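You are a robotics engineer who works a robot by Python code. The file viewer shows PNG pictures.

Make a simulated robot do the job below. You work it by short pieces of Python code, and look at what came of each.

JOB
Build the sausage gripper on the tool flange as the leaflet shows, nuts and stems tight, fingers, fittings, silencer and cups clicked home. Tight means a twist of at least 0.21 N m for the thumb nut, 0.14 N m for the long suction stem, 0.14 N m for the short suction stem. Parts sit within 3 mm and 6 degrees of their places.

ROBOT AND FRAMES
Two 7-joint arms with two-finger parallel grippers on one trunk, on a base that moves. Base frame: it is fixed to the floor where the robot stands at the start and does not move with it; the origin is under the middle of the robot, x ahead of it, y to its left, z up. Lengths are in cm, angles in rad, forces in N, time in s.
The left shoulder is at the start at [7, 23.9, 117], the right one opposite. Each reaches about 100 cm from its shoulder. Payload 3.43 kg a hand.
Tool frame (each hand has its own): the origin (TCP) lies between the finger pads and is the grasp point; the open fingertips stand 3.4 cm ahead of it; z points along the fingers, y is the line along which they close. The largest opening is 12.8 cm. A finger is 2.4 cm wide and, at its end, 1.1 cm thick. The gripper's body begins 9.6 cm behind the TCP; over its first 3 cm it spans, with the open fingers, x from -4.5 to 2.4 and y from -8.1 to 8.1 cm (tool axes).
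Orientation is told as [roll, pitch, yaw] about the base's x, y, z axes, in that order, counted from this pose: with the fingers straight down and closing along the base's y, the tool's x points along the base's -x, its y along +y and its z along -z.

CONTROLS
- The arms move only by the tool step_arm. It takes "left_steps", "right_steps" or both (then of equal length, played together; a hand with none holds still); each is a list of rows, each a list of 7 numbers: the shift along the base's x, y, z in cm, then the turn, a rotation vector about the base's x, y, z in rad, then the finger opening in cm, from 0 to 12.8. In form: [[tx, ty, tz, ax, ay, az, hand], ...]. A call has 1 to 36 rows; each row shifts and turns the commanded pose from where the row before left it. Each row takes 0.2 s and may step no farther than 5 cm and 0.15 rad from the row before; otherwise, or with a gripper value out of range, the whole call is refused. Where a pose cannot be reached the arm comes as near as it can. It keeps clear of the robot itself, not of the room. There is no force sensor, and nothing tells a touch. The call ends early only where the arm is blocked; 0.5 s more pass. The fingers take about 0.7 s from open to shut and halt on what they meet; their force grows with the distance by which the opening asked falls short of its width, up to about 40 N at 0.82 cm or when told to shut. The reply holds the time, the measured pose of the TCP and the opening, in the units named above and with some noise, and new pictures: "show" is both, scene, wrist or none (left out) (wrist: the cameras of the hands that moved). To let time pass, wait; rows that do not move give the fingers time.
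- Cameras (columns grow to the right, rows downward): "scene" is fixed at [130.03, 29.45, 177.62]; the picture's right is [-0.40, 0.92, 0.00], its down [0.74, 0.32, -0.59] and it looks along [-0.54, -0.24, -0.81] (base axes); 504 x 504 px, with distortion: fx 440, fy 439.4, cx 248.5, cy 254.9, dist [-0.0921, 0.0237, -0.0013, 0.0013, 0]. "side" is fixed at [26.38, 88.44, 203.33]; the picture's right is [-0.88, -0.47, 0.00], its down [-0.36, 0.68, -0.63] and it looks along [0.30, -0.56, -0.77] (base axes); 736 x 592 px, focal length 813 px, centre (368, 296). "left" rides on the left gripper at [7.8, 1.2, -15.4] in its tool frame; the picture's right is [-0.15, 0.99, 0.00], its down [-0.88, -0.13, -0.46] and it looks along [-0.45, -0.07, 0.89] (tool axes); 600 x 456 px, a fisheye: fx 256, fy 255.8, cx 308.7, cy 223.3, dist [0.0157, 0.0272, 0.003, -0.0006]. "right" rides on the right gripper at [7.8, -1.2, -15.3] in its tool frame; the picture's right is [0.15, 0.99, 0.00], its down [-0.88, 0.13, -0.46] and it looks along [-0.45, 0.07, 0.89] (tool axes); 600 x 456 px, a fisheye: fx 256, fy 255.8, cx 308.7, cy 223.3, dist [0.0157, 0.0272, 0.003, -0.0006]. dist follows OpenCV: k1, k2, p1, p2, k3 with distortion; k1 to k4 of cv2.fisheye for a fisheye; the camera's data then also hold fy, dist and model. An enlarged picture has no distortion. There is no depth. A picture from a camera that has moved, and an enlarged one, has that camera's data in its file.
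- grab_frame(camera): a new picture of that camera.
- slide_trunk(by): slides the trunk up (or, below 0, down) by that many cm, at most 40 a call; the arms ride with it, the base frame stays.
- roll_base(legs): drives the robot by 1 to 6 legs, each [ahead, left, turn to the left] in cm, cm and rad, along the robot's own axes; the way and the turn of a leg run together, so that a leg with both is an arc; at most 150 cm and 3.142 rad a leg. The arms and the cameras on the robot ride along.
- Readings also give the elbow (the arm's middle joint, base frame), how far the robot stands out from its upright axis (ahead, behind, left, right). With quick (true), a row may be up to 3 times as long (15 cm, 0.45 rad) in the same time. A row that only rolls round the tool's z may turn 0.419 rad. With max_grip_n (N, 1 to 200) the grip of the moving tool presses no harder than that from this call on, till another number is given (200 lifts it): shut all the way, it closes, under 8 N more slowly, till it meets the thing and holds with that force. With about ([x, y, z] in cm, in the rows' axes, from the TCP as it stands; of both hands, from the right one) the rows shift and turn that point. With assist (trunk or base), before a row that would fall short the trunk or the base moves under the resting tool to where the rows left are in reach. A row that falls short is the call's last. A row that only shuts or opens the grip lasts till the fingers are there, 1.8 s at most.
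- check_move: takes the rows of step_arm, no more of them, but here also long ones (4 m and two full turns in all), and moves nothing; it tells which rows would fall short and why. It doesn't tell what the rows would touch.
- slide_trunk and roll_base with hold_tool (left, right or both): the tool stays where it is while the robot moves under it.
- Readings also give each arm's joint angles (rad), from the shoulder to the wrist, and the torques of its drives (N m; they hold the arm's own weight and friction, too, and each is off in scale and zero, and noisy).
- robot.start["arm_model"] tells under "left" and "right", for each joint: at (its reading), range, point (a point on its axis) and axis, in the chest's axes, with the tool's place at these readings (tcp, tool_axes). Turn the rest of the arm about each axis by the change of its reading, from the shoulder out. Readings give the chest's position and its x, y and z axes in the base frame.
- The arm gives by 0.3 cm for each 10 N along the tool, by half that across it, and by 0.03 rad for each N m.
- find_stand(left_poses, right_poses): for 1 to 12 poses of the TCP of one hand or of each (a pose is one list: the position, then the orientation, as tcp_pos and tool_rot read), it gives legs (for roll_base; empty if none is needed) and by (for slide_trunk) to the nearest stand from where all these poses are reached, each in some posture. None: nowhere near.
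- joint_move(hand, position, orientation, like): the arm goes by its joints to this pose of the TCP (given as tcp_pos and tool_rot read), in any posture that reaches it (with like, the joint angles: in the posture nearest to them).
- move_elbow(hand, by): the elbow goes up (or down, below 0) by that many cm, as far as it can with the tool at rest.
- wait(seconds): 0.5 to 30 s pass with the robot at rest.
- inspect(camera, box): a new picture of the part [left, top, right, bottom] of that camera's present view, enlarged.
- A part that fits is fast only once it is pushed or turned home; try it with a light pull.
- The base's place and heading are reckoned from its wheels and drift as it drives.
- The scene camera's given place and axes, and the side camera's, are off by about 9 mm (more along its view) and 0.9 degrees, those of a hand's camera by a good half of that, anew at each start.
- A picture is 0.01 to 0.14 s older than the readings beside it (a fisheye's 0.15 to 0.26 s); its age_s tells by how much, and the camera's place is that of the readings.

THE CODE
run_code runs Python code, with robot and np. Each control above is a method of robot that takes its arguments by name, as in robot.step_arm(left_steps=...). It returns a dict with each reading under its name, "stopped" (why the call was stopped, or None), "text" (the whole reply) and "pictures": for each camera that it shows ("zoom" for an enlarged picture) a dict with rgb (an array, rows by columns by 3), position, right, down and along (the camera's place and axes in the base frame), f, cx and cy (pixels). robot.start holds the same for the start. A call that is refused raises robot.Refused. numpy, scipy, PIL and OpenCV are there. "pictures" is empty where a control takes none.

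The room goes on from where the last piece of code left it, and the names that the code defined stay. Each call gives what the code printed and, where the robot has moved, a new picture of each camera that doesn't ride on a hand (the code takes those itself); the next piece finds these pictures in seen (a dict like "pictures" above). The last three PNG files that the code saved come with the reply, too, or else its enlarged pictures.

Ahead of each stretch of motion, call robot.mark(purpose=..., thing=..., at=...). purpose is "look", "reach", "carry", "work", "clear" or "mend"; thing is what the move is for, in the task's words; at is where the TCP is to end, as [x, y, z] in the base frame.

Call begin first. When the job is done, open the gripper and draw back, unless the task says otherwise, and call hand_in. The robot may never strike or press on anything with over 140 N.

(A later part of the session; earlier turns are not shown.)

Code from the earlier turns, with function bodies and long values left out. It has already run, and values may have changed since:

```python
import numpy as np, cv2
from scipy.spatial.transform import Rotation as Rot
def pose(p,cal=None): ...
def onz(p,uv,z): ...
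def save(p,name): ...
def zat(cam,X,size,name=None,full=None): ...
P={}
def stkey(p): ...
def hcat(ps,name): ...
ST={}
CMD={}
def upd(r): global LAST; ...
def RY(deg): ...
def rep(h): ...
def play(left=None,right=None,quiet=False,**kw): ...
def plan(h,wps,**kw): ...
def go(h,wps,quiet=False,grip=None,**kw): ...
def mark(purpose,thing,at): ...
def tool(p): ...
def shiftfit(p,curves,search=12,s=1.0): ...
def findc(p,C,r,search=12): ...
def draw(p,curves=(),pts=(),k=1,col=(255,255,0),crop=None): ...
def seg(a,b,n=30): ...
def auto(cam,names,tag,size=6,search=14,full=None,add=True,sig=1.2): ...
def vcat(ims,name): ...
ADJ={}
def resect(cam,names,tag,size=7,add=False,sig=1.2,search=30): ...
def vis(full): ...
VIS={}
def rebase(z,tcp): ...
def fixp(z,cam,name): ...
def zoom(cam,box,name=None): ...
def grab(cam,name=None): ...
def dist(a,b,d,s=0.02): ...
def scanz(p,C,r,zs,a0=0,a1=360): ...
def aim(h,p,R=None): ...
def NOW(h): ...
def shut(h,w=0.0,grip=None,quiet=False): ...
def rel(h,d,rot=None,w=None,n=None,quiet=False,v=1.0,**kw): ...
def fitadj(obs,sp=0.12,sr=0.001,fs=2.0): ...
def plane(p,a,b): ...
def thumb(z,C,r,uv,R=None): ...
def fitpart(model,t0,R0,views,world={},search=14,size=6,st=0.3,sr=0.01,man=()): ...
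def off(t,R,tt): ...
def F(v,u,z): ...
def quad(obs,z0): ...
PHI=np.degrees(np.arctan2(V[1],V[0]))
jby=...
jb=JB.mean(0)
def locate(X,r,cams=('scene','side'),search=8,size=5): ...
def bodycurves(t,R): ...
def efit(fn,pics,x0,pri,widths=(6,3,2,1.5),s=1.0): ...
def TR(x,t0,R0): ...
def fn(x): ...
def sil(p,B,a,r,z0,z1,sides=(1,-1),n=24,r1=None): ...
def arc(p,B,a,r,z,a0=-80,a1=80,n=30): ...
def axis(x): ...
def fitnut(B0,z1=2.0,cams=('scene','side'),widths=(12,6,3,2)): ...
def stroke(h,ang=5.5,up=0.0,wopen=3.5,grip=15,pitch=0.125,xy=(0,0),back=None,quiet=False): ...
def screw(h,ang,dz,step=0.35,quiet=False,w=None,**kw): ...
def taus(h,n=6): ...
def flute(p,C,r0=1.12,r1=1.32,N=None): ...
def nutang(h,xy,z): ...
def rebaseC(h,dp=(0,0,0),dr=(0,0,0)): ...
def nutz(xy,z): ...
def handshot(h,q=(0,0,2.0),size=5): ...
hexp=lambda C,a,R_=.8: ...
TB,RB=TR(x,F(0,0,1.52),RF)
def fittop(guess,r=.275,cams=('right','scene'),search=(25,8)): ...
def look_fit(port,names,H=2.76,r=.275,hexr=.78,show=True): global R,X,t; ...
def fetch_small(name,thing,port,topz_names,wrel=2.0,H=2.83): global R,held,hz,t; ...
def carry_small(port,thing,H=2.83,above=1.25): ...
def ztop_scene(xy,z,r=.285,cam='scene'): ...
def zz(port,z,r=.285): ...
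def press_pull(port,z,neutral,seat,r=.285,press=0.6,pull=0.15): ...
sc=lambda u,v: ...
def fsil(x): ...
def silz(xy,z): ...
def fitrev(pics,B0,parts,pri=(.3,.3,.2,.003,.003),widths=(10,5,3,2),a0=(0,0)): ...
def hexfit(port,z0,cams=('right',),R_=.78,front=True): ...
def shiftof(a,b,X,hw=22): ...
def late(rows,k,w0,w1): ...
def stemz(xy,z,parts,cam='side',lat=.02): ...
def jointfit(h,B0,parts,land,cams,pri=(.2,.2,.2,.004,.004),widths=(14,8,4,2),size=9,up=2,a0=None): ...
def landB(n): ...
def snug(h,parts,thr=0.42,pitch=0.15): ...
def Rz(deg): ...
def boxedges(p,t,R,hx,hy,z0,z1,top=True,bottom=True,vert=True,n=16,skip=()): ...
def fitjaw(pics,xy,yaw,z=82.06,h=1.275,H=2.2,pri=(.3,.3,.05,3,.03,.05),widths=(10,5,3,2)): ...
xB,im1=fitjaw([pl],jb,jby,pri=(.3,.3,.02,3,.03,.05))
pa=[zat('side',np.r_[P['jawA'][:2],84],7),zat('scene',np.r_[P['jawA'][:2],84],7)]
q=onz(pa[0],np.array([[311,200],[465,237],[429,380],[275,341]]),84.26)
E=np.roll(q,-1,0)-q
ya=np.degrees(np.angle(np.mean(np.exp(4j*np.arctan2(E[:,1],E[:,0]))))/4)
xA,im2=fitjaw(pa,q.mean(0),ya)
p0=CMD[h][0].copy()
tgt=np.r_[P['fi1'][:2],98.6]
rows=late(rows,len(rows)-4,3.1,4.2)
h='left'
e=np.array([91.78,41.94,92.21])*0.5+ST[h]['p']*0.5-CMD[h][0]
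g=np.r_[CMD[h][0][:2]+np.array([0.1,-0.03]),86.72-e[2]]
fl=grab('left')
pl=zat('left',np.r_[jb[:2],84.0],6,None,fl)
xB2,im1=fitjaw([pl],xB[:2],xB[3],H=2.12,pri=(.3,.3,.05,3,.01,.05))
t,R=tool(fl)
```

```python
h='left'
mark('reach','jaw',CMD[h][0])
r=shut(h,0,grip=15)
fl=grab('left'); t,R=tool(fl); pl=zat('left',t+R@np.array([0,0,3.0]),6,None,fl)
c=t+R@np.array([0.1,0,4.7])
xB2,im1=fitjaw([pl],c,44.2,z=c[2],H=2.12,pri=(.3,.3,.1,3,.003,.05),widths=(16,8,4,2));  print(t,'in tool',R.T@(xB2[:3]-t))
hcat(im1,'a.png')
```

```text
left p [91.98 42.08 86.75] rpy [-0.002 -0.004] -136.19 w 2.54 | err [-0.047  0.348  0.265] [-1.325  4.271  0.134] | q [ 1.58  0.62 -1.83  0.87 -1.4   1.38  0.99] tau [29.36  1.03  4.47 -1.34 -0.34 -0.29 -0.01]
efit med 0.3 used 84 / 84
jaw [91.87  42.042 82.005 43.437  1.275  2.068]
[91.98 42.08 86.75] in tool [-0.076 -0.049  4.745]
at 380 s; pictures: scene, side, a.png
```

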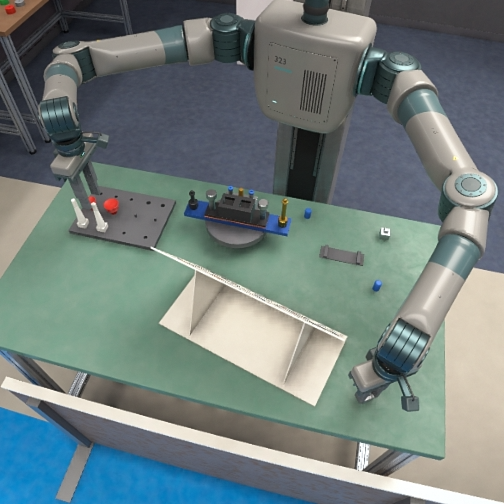

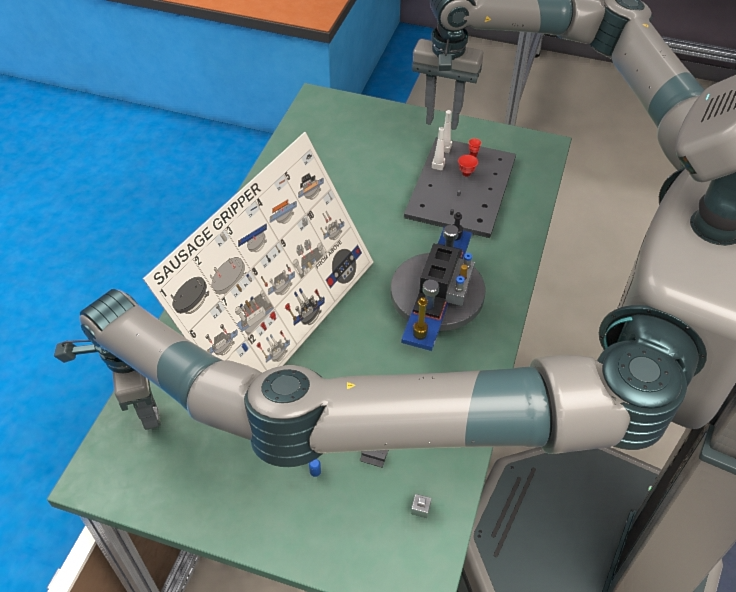

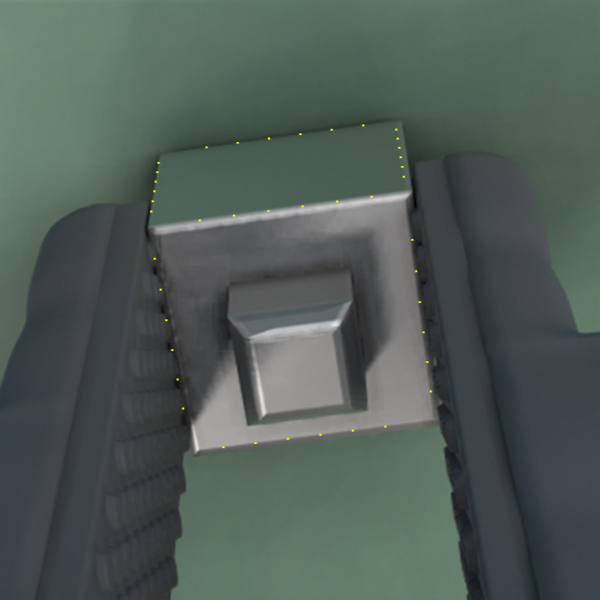

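```python
rad=np.radians
PK=[TB+RB@np.array([0,s*2.19,4.968]) for s in (-1,1)]; print(PK)
Lp=[[44.5,34.8,86.7,0,0,rad(102.5)],[46.4,12.2,86.8,0,0,rad(100)],[62.5,36.9,86.8,0,0,rad(100)],[*PK[0][:2],97.6,0,0,rad(100)],[*PK[0][:2],110,0,0,rad(100)],[*PK[1][:2],112,0,0,rad(100)]]
Rp=[[76.8,-44.7,86.9,0,0,rad(-80)],[70.4,-45.85,87,0,0,rad(-80)],[*PK[0][:2],98.8,0,0,rad(-80)],[*PK[1][:2],110,0,0,rad(-80)],[57.8,8.3,104,0,0,rad(-80)]]
r=robot.find_stand(left_poses=Lp,right_poses=Rp); print(r['text'])
print(robot.start.keys())
```

```text
[array([60.405, -6.253, 94.055]), array([59.639, -1.94 , 94.048])]
legs: [[0.0, 0.0, 0.262]]
by: 0.0
dict_keys(['stopped', 'text', 'time', 'left_tcp_pos', 'left_tool_rot', 'left_grip_width', 'left_joint angles', 'left_joint torques', 'left_elbow', 'right_tcp_pos', 'right_tool_rot', 'right_grip_width', 'right_joint angles', 'right_joint torques', 'right_elbow', 'trunk travel left (down, up)', 'robot x, y, heading', 'stands out', 'chest position', 'chest axes', 'pictures', 'arm_model'])
at 380 s; pictures: scene, side
```

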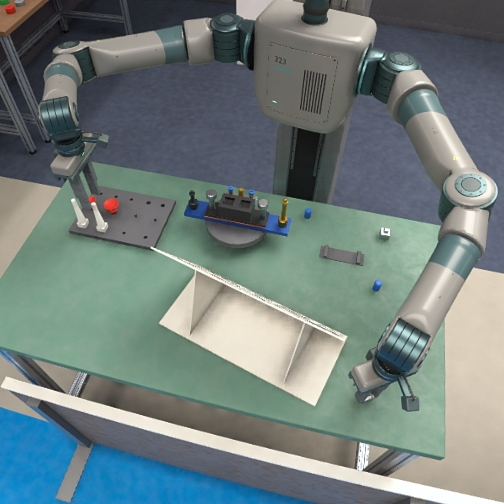

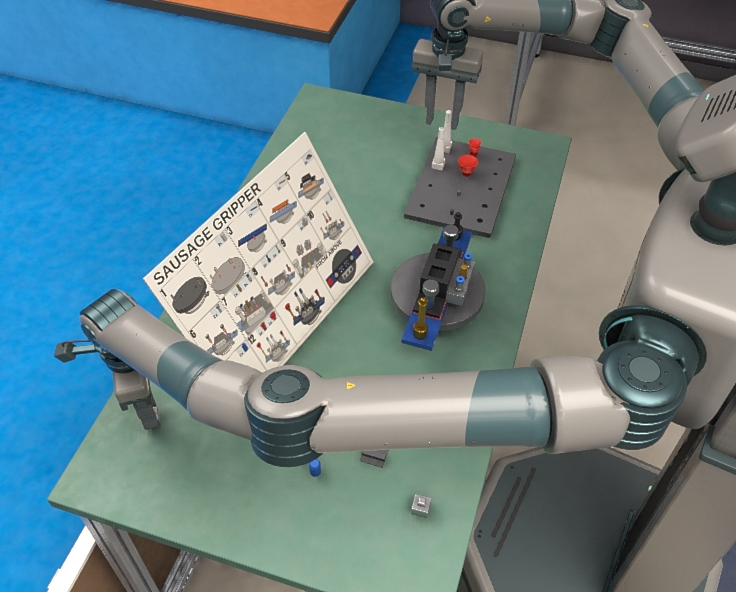

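```python
print(robot.start['trunk travel left (down, up)'], robot.start['chest position'], robot.start['chest axes'])
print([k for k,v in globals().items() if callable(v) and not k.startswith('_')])
AM=robot.start['arm_model']; print(AM['left'])
rr=robot.check_move(left_steps=[[0,0,0.1,0,0,0,0]]); print(rr['text'])
```

```text
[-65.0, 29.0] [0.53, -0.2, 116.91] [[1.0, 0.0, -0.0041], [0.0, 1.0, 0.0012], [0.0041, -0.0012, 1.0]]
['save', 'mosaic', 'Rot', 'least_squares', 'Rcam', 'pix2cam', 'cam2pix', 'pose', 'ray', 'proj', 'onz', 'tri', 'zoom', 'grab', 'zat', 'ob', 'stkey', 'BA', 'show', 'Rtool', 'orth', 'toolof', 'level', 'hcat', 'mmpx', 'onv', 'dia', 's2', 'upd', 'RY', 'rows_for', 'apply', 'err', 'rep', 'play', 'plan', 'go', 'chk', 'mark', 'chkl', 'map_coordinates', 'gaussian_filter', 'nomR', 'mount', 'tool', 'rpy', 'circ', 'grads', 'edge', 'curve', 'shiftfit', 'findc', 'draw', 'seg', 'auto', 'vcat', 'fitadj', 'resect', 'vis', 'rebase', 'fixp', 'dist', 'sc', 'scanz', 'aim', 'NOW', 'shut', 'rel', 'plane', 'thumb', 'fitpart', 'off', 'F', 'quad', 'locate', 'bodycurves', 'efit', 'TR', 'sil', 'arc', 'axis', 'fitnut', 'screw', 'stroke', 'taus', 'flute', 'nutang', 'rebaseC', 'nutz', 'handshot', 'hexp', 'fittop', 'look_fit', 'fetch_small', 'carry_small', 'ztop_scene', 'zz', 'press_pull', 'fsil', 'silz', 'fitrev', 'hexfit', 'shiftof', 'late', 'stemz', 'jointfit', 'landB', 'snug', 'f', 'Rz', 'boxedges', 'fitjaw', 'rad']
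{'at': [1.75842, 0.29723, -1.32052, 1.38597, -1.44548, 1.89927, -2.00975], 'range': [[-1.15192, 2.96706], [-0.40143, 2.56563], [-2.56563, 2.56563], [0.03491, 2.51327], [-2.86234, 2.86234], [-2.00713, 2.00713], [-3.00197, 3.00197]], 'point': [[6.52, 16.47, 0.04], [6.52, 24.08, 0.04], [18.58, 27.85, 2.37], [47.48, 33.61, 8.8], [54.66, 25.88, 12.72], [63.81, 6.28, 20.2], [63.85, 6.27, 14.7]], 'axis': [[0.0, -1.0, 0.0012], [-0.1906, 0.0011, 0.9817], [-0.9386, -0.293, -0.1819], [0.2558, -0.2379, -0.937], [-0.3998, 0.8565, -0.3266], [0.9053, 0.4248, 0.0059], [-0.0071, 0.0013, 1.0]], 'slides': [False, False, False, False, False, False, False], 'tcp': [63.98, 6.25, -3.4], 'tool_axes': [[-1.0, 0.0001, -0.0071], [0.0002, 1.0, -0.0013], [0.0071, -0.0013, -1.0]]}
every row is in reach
at 380 s; pictures: scene, side
```

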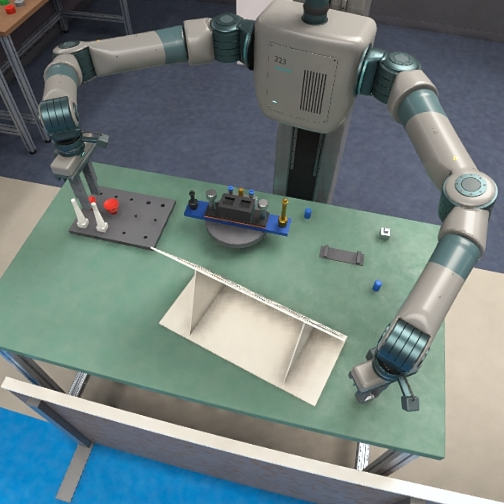

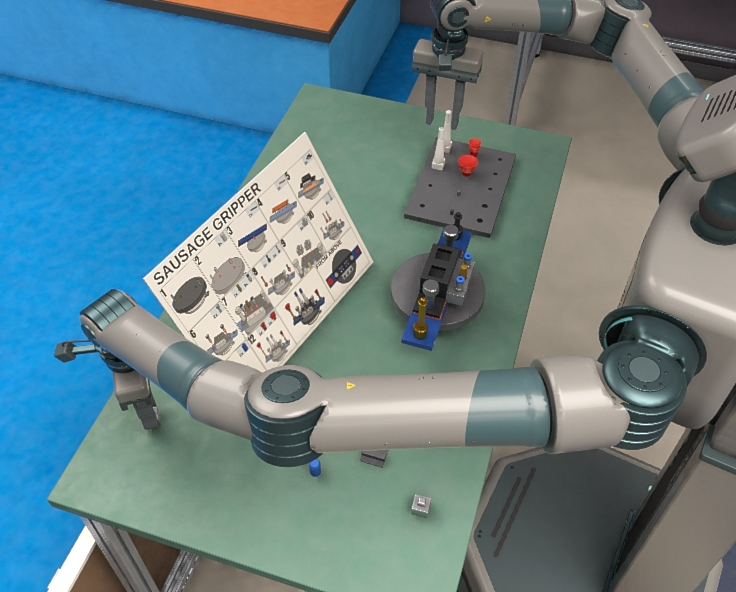

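```python
def vtest(h,pts,dz):
    p,R,w=CMD[h]; rows=[]
    for q,y in pts:
        q=np.array(q,float)-[0,0,dz]; Rn=RY(y); rows.append(np.r_[q-p,Rot.from_matrix(Rn@R.T).as_rotvec(),w]); p,R=q,Rn
    print(h,dz,robot.check_move(**{h+'_steps':[list(map(float,r)) for r in rows]})['text'])
for dz in (16,20):
    vtest('left',[((78,38,86.75+dz),190),((60.4,-6.25,104),100),((60.4,-6.25,97.6),100),((60.4,-6.25,104),100),((44.5,34.8,96),102.5),((44.5,34.8,86.7),102.5),((59.6,-1.9,104),100),((46.4,12.2,95),100),((46.4,12.2,86.8),100),((59.6,-1.9,114),100),((62.5,36.9,86.8),100)],dz)
    vtest('right',[((75.8,-38.8,86.9),-80),((60.4,-6.25,106),-80),((60.4,-6.25,98),-80),((60.4,-6.25,111),-80),((76.8,-44.7,86.9),-80),((57.8,8.3,112),-80),((57.8,8.3,102),-80),((70.4,-45.85,87),-80)],dz)
```

```text
left 16 left hand would fall short: row 5, 6, 8 (row 5: joint 4 at its end (1 is at the shoulder); short by 18.4 cm and 0.017 rad; another posture of the arm reaches the last pose; with assist the robot looks for a place from which the rows are in reach)
right 16 every row is in reach
left 20 left hand would fall short: row 5 (row 5: joint 4 at its end (1 is at the shoulder); short by 14.8 cm and 0.017 rad; another posture of the arm reaches the last pose; with assist the robot looks for a place from which the rows are in reach)
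right 20 every row is in reach
at 380 s; pictures: scene, side
```

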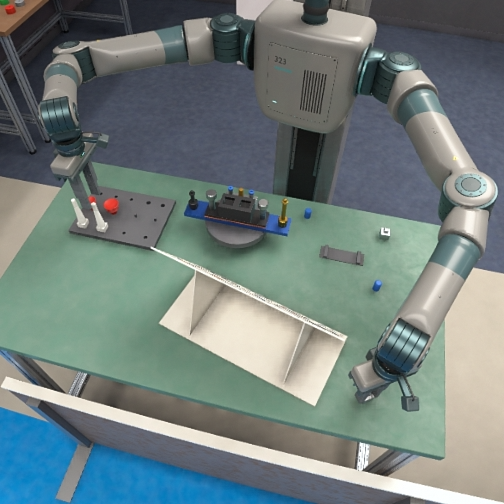

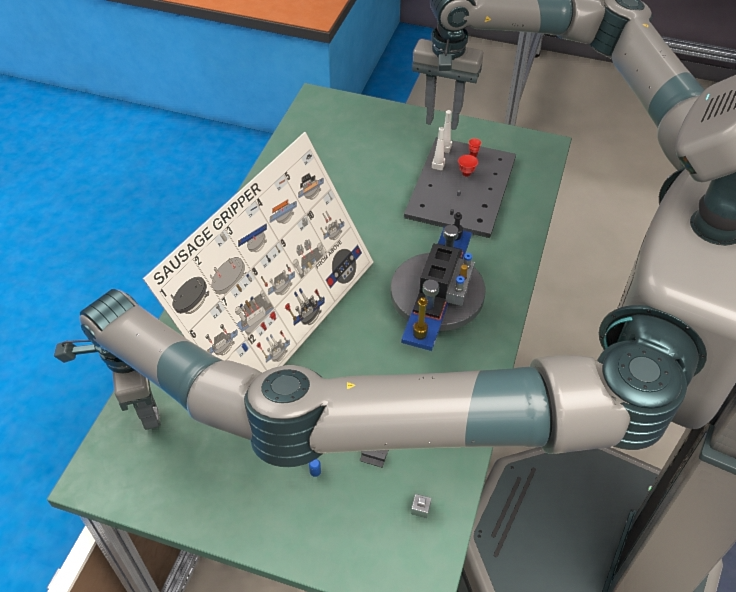

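```python
for dz in (22,24,26):
    vtest('left',[((78,38,86.75+dz),190),((60.4,-6.25,104),100),((60.4,-6.25,97.6),100),((60.4,-6.25,104),100),((55,15,103),100),((44.5,34.8,91),102.5),((44.5,34.8,86.7),102.5),((44.5,34.8,91),102.5),((54,16,104),100),((59.6,-1.9,104),100),((46.4,12.2,95),100),((46.4,12.2,86.8),100),((50,8,104),100),((59.6,-1.9,114),100),((62.5,36.9,86.8),100)],dz)
    vtest('right',[((75.8,-38.8,86.9),-80),((60.4,-6.25,106),-80),((60.4,-6.25,98),-80),((60.4,-6.25,111),-80),((76.8,-44.7,86.9),-80),((57.8,8.3,112),-80),((57.8,8.3,102),-80),((70.4,-45.85,87),-80)],dz)
```

```text
left 22 every row is in reach
right 22 every row is in reach
left 24 every row is in reach
right 24 every row is in reach
left 26 every row is in reach
right 26 every row is in reach
at 380 s; pictures: scene, side
```

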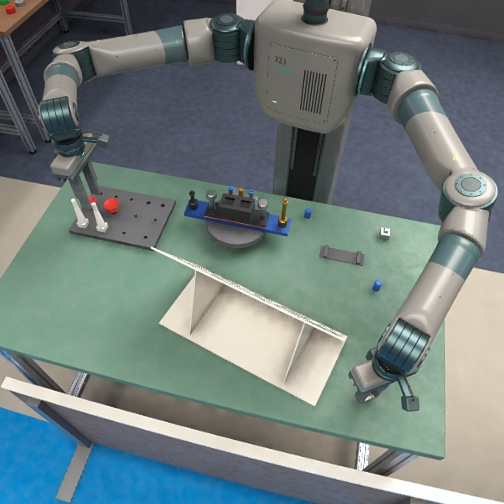

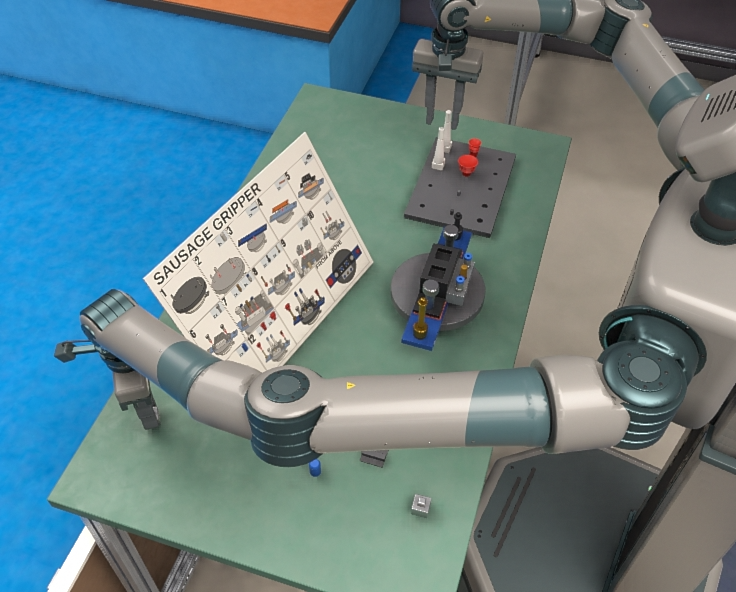

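```python
mark('carry','jaw',CMD['left'][0]+[0,0,24])
r=robot.slide_trunk(by=24,hold_tool='right'); print(r['text']); upd(r)
rebaseC('left',(0.05,0,24))
rep('left');rep('right')
fl=grab('left'); t,R=tool(fl); pl=zat('left',t+R@np.array([0,0,3.0]),6,None,fl)
c=t+R@np.array([-0.07,-0.05,4.74])
xB2,im1=fitjaw([pl],c,43.5,z=c[2],H=2.08,pri=(.3,.3,.1,3,.003,.02),widths=(10,6,4,2));  print(t,'in tool',R.T@(xB2[:3]-t))
hcat(im1,'a.png')
```

```text
time: 383.8
left_tcp_pos: [92.09, 42.0, 110.66]
left_tool_rot: [-0.001, -0.001, -2.377]
left_grip_width: 2.54
left_joint angles: [1.58, 0.628, -1.824, 0.876, -1.405, 1.382, 0.995]
left_joint torques: [30.77, 1.27, 5.75, -2.12, -0.41, -0.21, 0.1]
left_elbow: [58.48, 46.47, 140.36]
right_tcp_pos: [75.68, -38.85, 98.34]
right_tool_rot: [-0.006, -0.005, -1.393]
right_grip_width: 4.18
right_joint angles: [1.162, 0.939, -1.459, 1.597, -1.822, 1.361, -1.075]
right_joint torques: [21.85, 3.62, 11.56, 1.31, 0.06, 0.25, 0.15]
right_elbow: [47.83, -56.79, 130.09]
trunk travel left (down, up): [-88.7, 5.3]
robot x, y, heading: [14.9, -0.09, 0.001]
stands out: [85.9, 29.9, 54.1, 64.3]
chest position: [15.57, -0.07, 140.86]
chest axes: [[1.0, 0.001, -0.0046], [-0.001, 1.0, 0.0002], [0.0046, -0.0002, 1.0]]
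left p [ 92.09  42.   110.66] rpy [-0.001 -0.001] -136.19 w 2.54 | err [0.013 0.268 0.175] [0.03  1.414 0.138] | q [ 1.58  0.63 -1.82  0.88 -1.4   1.38  1.  ] tau [30.77  1.27  5.75 -2.12 -0.41 -0.21  0.1 ]
right p [ 75.68 -38.85  98.34] rpy [-0.006 -0.005] -79.81 w 4.18 | err [-0.081 -0.024 -0.26 ] [-5.976  5.029  2.587] | q [ 1.16  0.94 -1.46  1.6  -1.82  1.36 -1.08] tau [21.85  3.62 11.56  1.31  0.06  0.25  0.15]
efit med 0.27 used 80 / 84
jaw [ 91.977  41.967 105.893  43.377   1.275   2.075]
[ 92.09  42.   110.66] in tool [-0.088 -0.051  4.768]
at 384 s; pictures: scene, side, a.png
```

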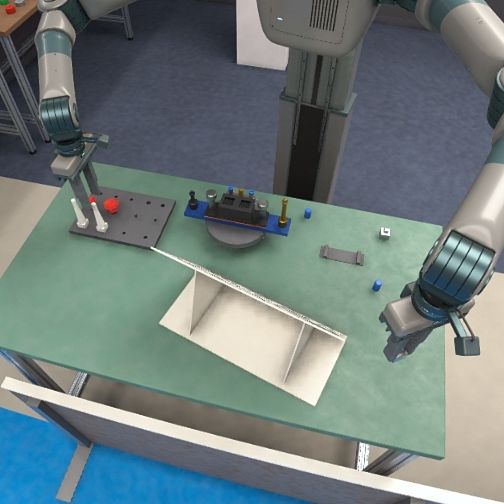

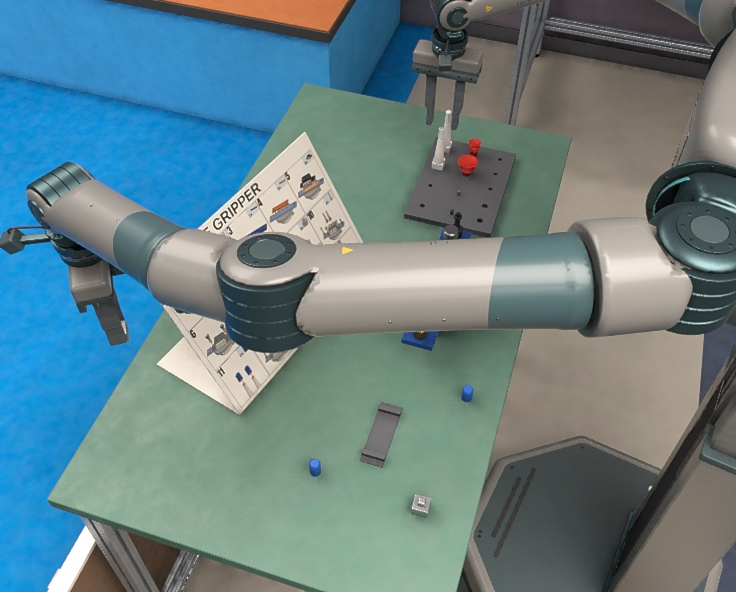

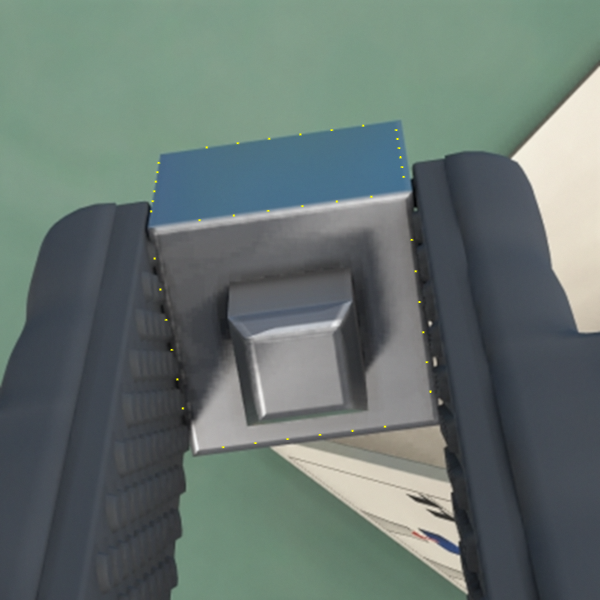

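```python
h='left'
JT=np.array([-0.08,-0.05,4.75]); Rp_=RY(PHI+180+0.35)
def tcp_for(bottom,R,off): return np.array(bottom)-R@off
e=np.array([0.0,0.2,0.15])
tg=tcp_for(PK[0]+[0,0,0.7],Rp_,JT)-e
mark('carry','jaw',tg)
rows=plan(h,[((80,33,110),213,None),(tg+[0.8,1.5,5],PHI+181,None),(tg+[0,0,2.5],Rp_,None),(tg,Rp_,None)],v=4.0)
print(np.round(np.cumsum(rows[:,:3],0)+CMD[h][0],1)); print(robot.check_move(left_steps=np.array(rows).tolist())['text'])
```

```text
[[ 90.5  40.6 110.4]
 [ 87.5  38.4 110.3]
 [ 84.4  36.2 110.2]
 [ 81.4  33.9 110. ]
 [ 79.1  31.  109.7]
 [ 77.4  27.7 109.2]
 [ 75.7  24.3 108.7]
 [ 74.   20.9 108.2]
 [ 72.4  17.5 107.7]
 [ 70.7  14.1 107.2]
 [ 69.   10.7 106.7]
 [ 67.4   7.4 106.2]
 [ 65.7   4.  105.7]
 [ 64.    0.6 105.2]
 [ 62.3  -2.9 104.6]
 [ 60.9  -5.7 103.2]
 [ 60.5  -6.5 100.7]
 [ 60.5  -6.5  99.4]]
every row is in reach
at 384 s; pictures: scene, side
```

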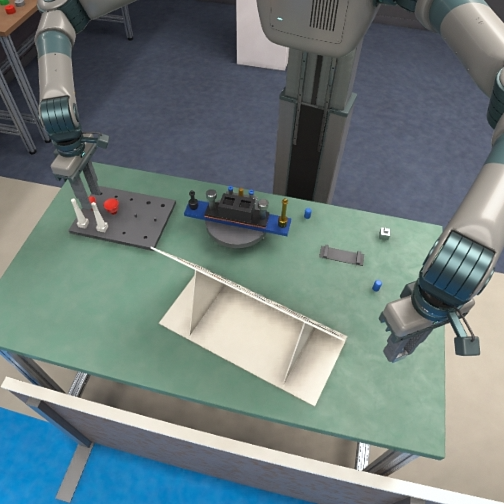

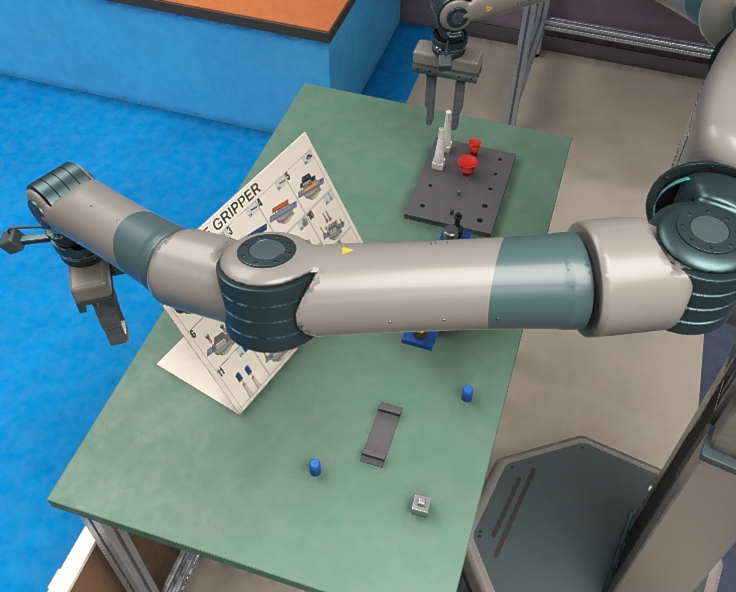

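```python
r=play(left=rows)
fl=grab('left'); t,R=tool(fl)
a=zat('left',PK[0]+RB@[0,1.2,0],11,None,fl); b=zat('scene',PK[0]+[0,0,1],8); c=zat('side',PK[0]+[0,0,1],8)
hcat([draw(a,bodycurves(TB,RB)),draw(b,bodycurves(TB,RB)),c],'a.png')
```

```text
left p [60.3  -6.23 99.76] rpy [ 0.002 -0.002] -169.77 w 2.54 | err [-0.193  0.257  0.405] [-2.326  1.61  -2.708] | q [ 1.45  0.11 -1.92  1.87 -1.8   1.26  1.99] tau [23.77 -1.13  6.93  0.23 -0.32 -0.2   0.04]
at 388 s; pictures: scene, side, a.png
```

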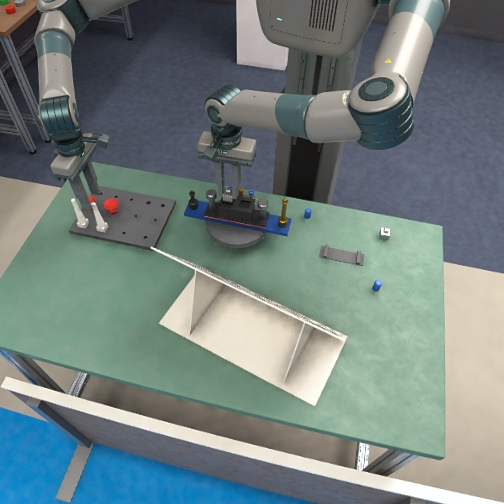

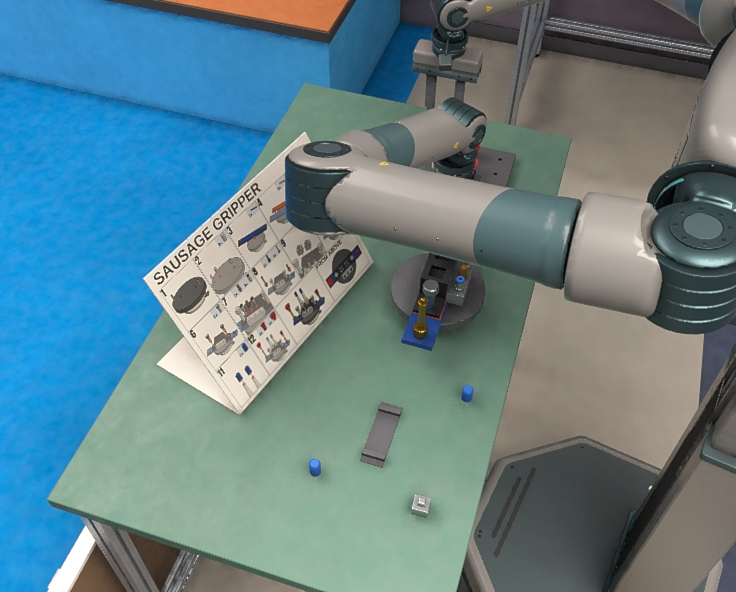

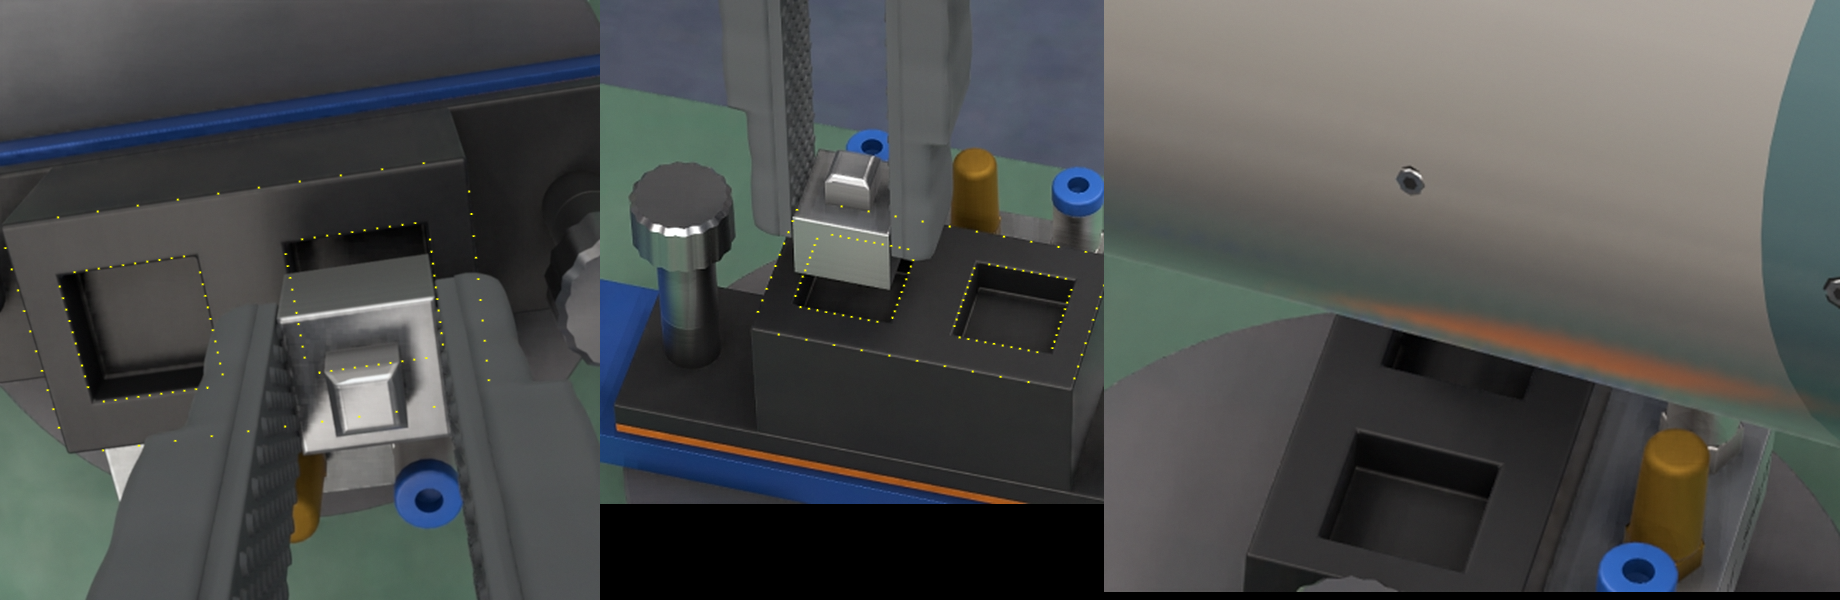

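```python
def bseg(v0,u0,v1,u1,z=4.968,n=20): return seg(TB+RB@np.array([v0,u0,z]),TB+RB@np.array([v1,u1,z]),n)
def jawpocket(k,land,h='left',scene=True,off=None,skipH=(),zt=None):
    f=grab(h); t,R=tool(f); off=JT if off is None else off
    ph=zat(h,PK[k]+RB@[0,0,0.5],7,None,f); pw=zat(h,TB+RB@[0,0,5],12,None,f); ps=zat('scene',PK[k]+[0,0,1],6)
    t0=t+R@off; y0=np.degrees(np.arctan2(R[1,0],R[0,0]))
    pics=[ph,pw]+([ps] if scene else [])
    def RJ(x): return Rot.from_rotvec([x[4],x[5],0]).as_matrix()@Rz(x[3])
    def fn(x):
        ph['adj']=x[6:12]; pw['adj']=x[6:12]
        E=boxedges(ph,x[:3],RJ(x),1.275,1.275,0,2.08,n=24); u=(-1,1)[k]*2.19
        out=[[E[n] for n in ('T0','T2','B0','V0','V1') if n not in skipH]+[bseg(1.38,u-1.15,1.38,u+1.15)]+land[0],land[1]]
        if scene:
            E=boxedges(ps,x[:3],RJ(x),1.275,1.275,0,2.08,n=24); out.append([E[n] for n in ('T0','B0','V0','V1') if n not in skipH])
        return out
    x=efit(fn,pics,np.r_[t0,y0,0,0,np.zeros(6)],[.3,.3,.3,2,.006,.006]+[.15]*3+[.002]*3,(14,8,4,2))
    hcat([draw(p,c) for p,c in zip(pics,fn(x))],'a.png')
    f['adj']=x[6:12].copy(); ADJ[h]=(stkey(f),f['adj']); vis(f); tv,Rv=VIS[h]
    d=RB.T@(x[:3]-PK[k]); print('jaw bottom - pocket mouth (v,u,z)',d,'yaw diff',x[3]-np.degrees(np.arctan2(RB[1,0],RB[0,0])),'tilt',x[4:6],'in tool',Rv.T@(x[:3]-tv),'tcp vis',tv,'adj',x[6:12])
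    return x,d
landR=([bseg(1.3,-3.55,0.9,-3.55,n=6),bseg(1.3,-.835,0.9,-.835,n=6)],
       [bseg(2.47,-4.1,2.47,4.1,n=30),bseg(2.2,4.365,-2.2,4.365),bseg(1.38,1.0,1.38,3.4),bseg(1.2,3.55,-1.2,3.55),bseg(1.2,.835,0.2,.835,n=8),bseg(-1.38,3.4,-1.38,1.8,n=10),bseg(2.3,-4.365,0.6,-4.365,n=10)])
x,d=jawpocket(0,landR)
```

```text
efit med 0.32 used 291 / 330
 vision tcp [60.366 -6.268 99.9  ] rpy [ 2.494 -3.749] -169.58 | -cmd [-0.127  0.219  0.545] [-3.13   3.237  0.483] | -read [ 0.066 -0.038  0.14 ] | -cam [ 0.066 -0.038  0.14 ]
jaw bottom - pocket mouth (v,u,z) [-0.131 -0.007  1.092] yaw diff 0.1537013949983912 tilt [-0.    -0.002] in tool [-0.073 -0.016  4.753] tcp vis [60.366 -6.268 99.9  ] adj [ 0.042  0.001 -0.154 -0.    -0.    -0.001]
at 388 s; pictures: a.png
```

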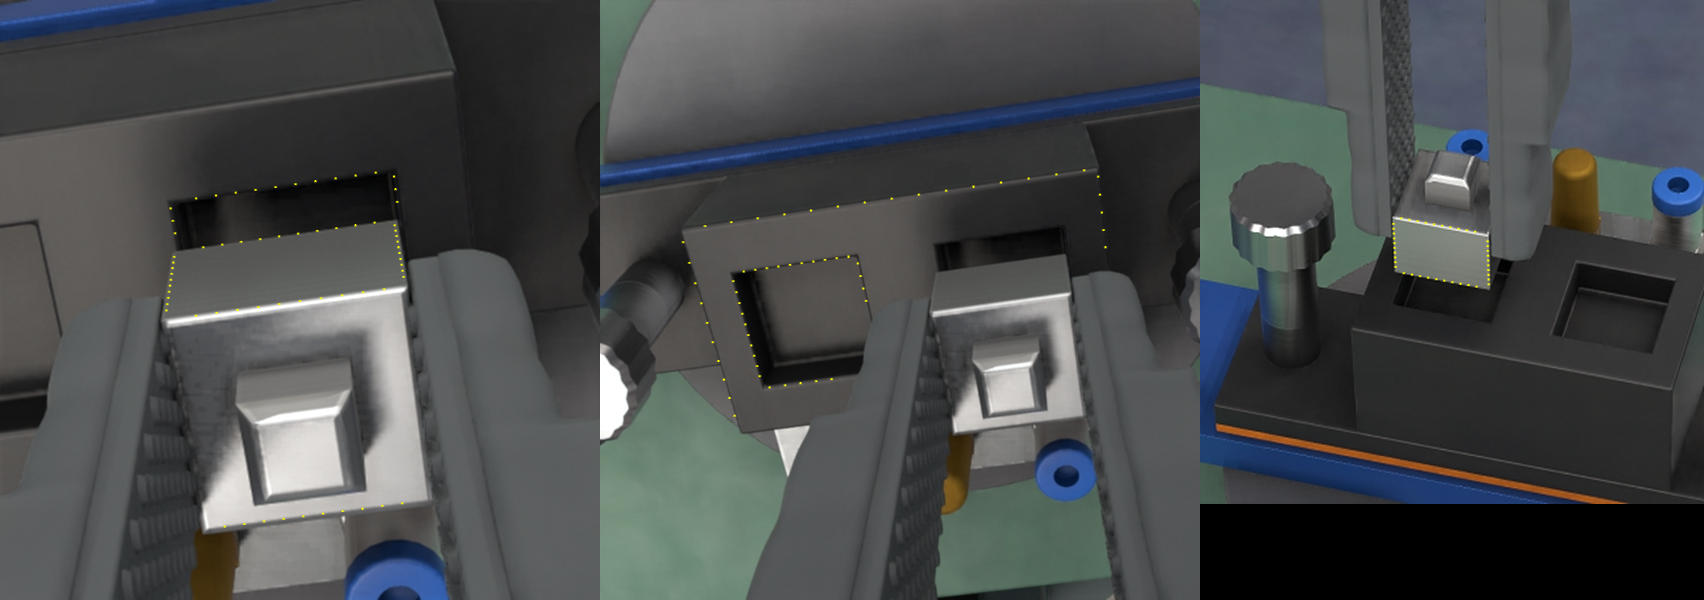

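```python
h='left'; dd=RB@np.array([0.11,0.0,-0.85])
mark('carry','jaw',CMD[h][0]+dd)
rel(h,dd,n=2)
x,d=jawpocket(0,landR)
```

```text
left p [60.35 -6.22 98.78] rpy [ 0.002 -0.002] -169.77 w 2.54 | err [-0.252  0.249  0.275] [-2.326  1.61  -2.708] | q [ 1.44  0.11 -1.93  1.86 -1.82  1.25  1.99] tau [24.02  0.23  6.91  0.81 -0.5  -0.2   0.2 ]
efit med 0.35 used 306 / 330
 vision tcp [60.422 -6.285 98.951] rpy [ 1.216 -2.773] -169.58 | -cmd [-0.18   0.185  0.446] [-1.696  2.508  0.508] | -read [ 0.072 -0.065  0.171] | -cam [ 0.072 -0.065  0.171]
jaw bottom - pocket mouth (v,u,z) [-0.03  -0.01   0.256] yaw diff 0.25412780482576025 tilt [-0.001 -0.002] in tool [-0.027 -0.031  4.641] tcp vis [60.422 -6.285 98.951] adj [ 0.055  0.021 -0.184  0.     0.001 -0.001]
at 389 s; pictures: scene, side, a.png
```

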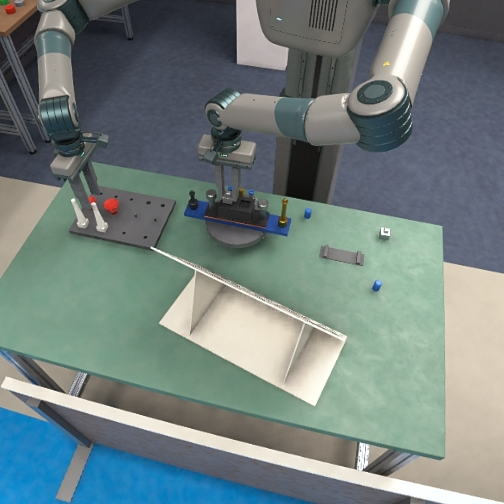

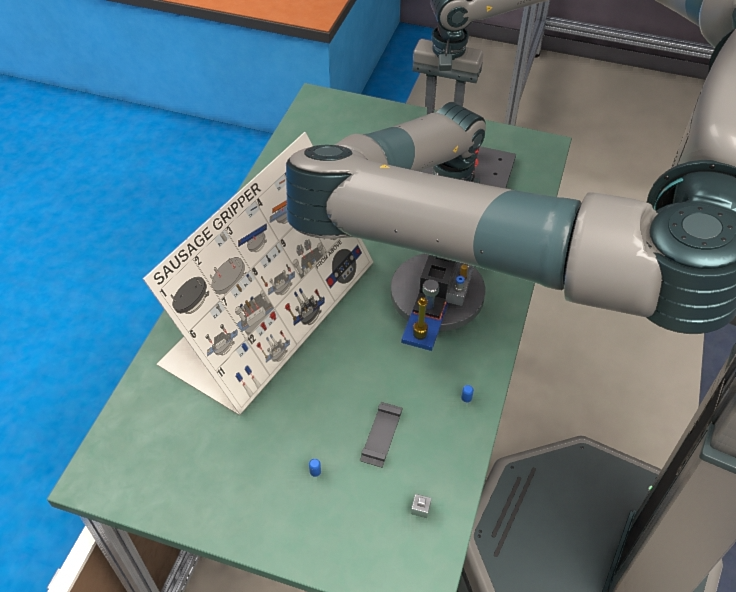

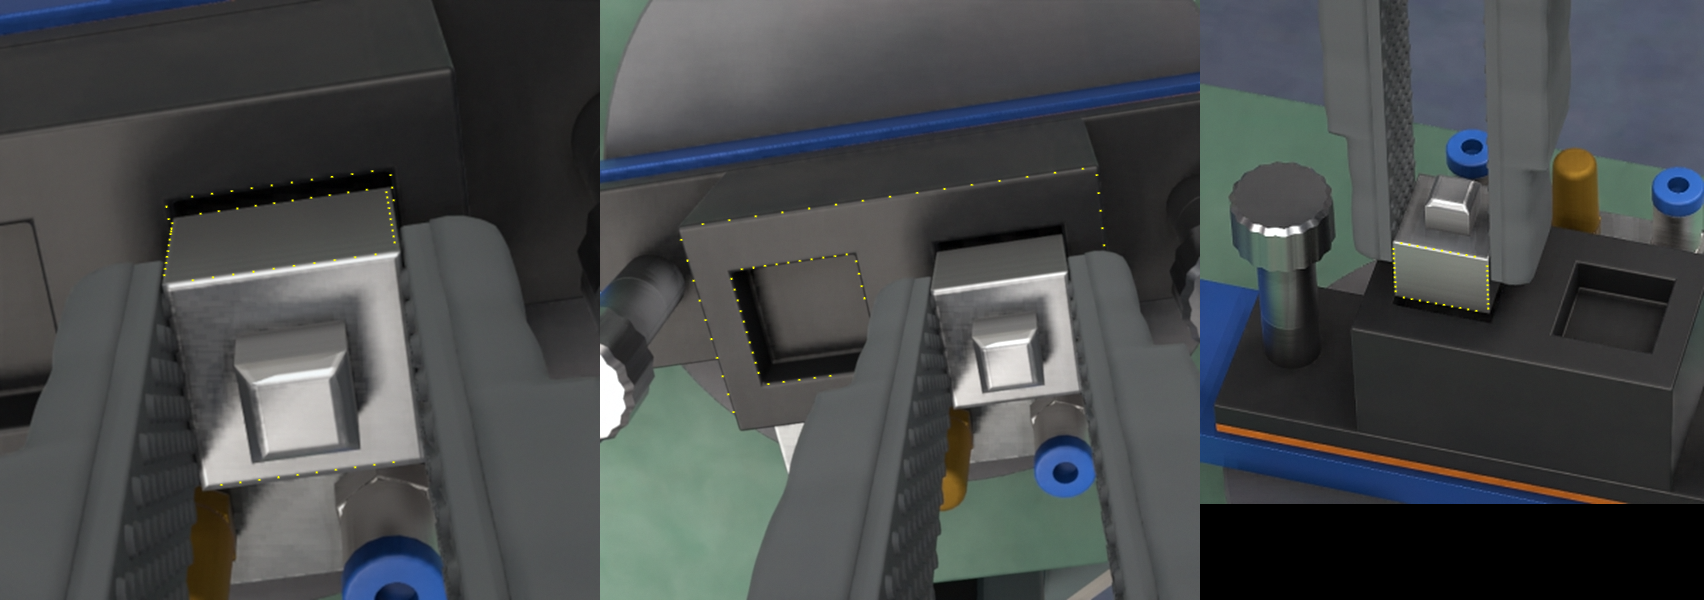

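```python
h='left'; dd=RB@np.array([0.02,0.0,-1.35])
mark('carry','jaw',CMD[h][0]+dd)
rel(h,dd,n=4)
landR2=([],landR[1][:4]+[bseg(1.2,.835,0.7,.835,n=6)])
x,d=jawpocket(0,landR2,skipH=('B0','V0','V1'))
```

```text
left p [60.44 -6.24 97.83] rpy [ 0.    -0.002] -169.77 w 2.54 | err [-0.183  0.228  0.675] [-0.358  1.968 -2.71 ] | q [ 1.42  0.11 -1.94  1.84 -1.83  1.24  1.98] tau [21.15  0.99  4.19 -0.23 -0.2  -0.15  0.12]
efit med 0.19 used 173 / 176
 vision tcp [60.429 -6.264 97.846] rpy [ 2.796 -1.501] -169.75 | -cmd [-0.194  0.204  0.691] [-3.02   0.976 -2.362] | -read [-0.011 -0.024  0.016] | -cam [-0.011 -0.024  0.016]
jaw bottom - pocket mouth (v,u,z) [-0.054  0.044 -0.928] yaw diff -0.04893722901835851 tilt [-0. -0.] in tool [-0.067 -0.071  4.719] tcp vis [60.429 -6.264 97.846] adj [ 0.018  0.017 -0.009 -0.     0.    -0.001]
at 390 s; pictures: scene, side, a.png
```

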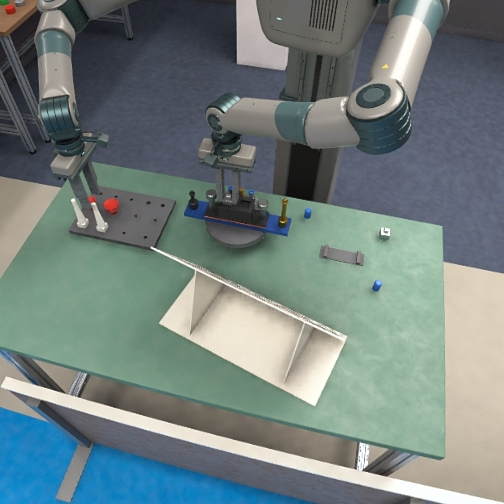

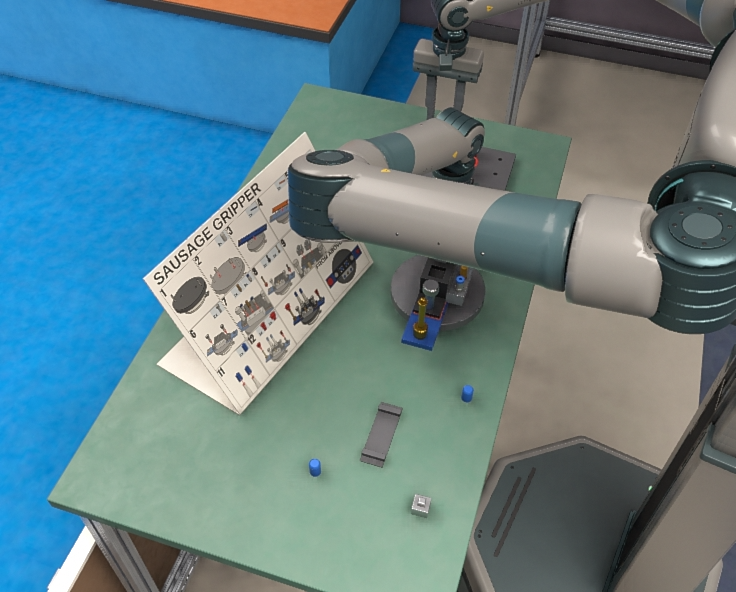

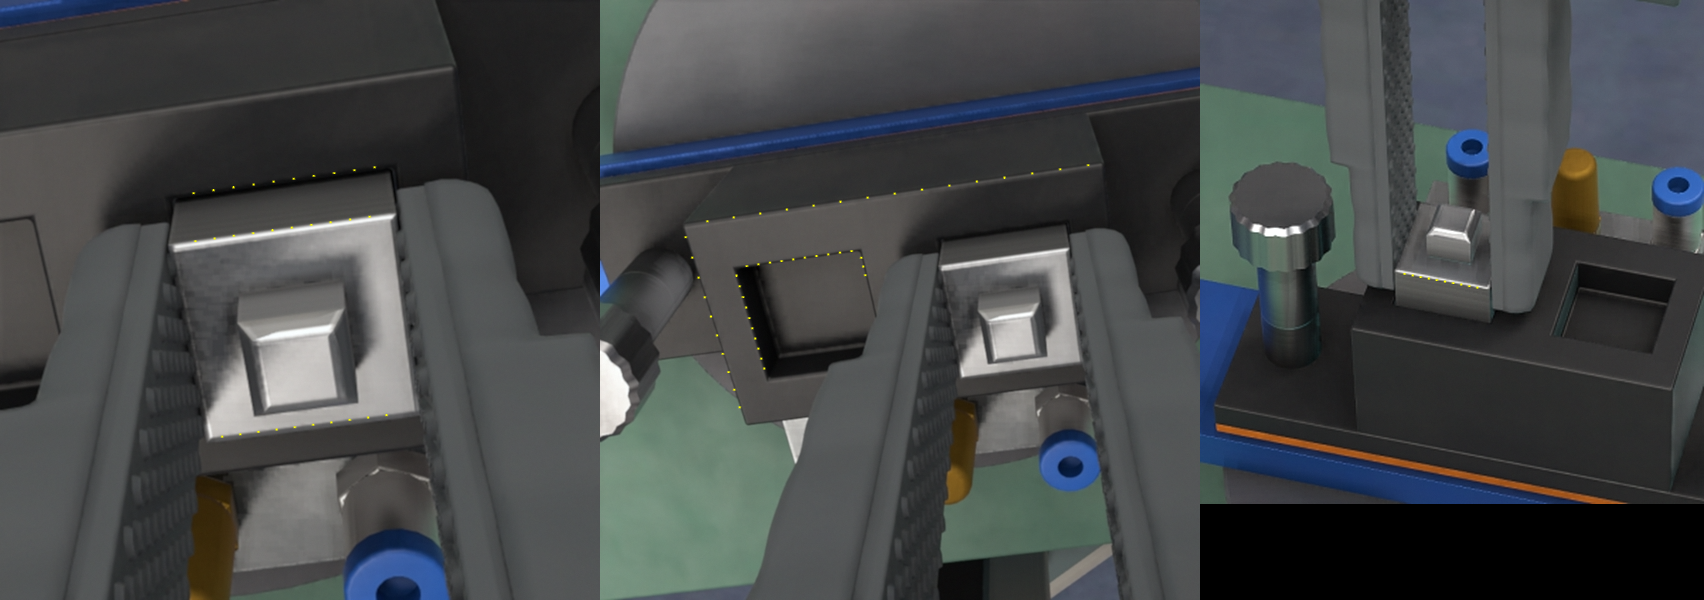

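```python
ps=zat('scene',PK[1],5)
xx=efit(lambda x:[[bseg(-1.38,1.2,-1.38,3.2,z=4.968+x[0]),bseg(-1.38,1.2,-1.38,3.2,z=4.968+x[0]-x[1])]],[ps],[0,0.98],[.05,.2],(5,3,2)); print('depth',xx)
save(draw(ps,[bseg(-1.38,1.2,-1.38,3.2,z=4.968+xx[0]),bseg(-1.38,1.2,-1.38,3.2,z=4.968+xx[0]-xx[1])],k=2),'b.png')
h='left'; p0=CMD[h][0].copy(); e=np.array([-0.15,0.2,0.35])
tg=np.r_[xA[:2],86.75]-e
rows=plan(h,[(p0+[0,0,3.5],None,3.1),(p0+[-0.5,1.5,6.0],None,3.1),((54.5,10,103.3),None,3.1),(tg+[0.5,-1.5,6.0],192.5,3.1),(tg+[0,0,3],192.5,3.1),(tg,192.5,3.1)],v=3.5)
rows=np.vstack([[[0,0,0,0,0,0,3.1]]*2,rows]); rows=late(rows,9,3.1,4.2)
print(np.round(np.c_[np.cumsum(rows[:,:3],0)+p0,rows[:,6]],1)); print(robot.check_move(left_steps=np.array(rows).tolist())['text'])
```

```text
efit med 0.19 used 40 / 40
depth [-0.015  0.915]
[[ 60.6  -6.5  97.2   3.1]
 [ 60.6  -6.5  97.2   3.1]
 [ 60.6  -6.5  98.8   3.1]
 [ 60.4  -5.7 102.    3.1]
 [ 59.5  -3.3 103.1   3.1]
 [ 58.2   0.  103.2   3.1]
 [ 57.1   3.2 103.2   3.1]
 [ 55.9   6.4 103.3   3.1]
 [ 54.7   9.5 103.1   3.1]
 [ 53.5  12.4 102.1   4.2]
 [ 52.3  15.3 100.8   4.2]
 [ 51.2  18.2  99.4   4.2]
 [ 50.   21.   98.1   4.2]
 [ 48.9  23.9  96.7   4.2]
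 [ 47.7  26.8  95.4   4.2]
 [ 46.5  29.6  94.    4.2]
 [ 45.3  32.6  92.4   4.2]
 [ 44.8  34.2  90.    4.2]
 [ 44.6  34.6  87.6   4.2]
 [ 44.6  34.6  86.4   4.2]]
every row is in reach
at 390 s; pictures: scene, side, b.png
```

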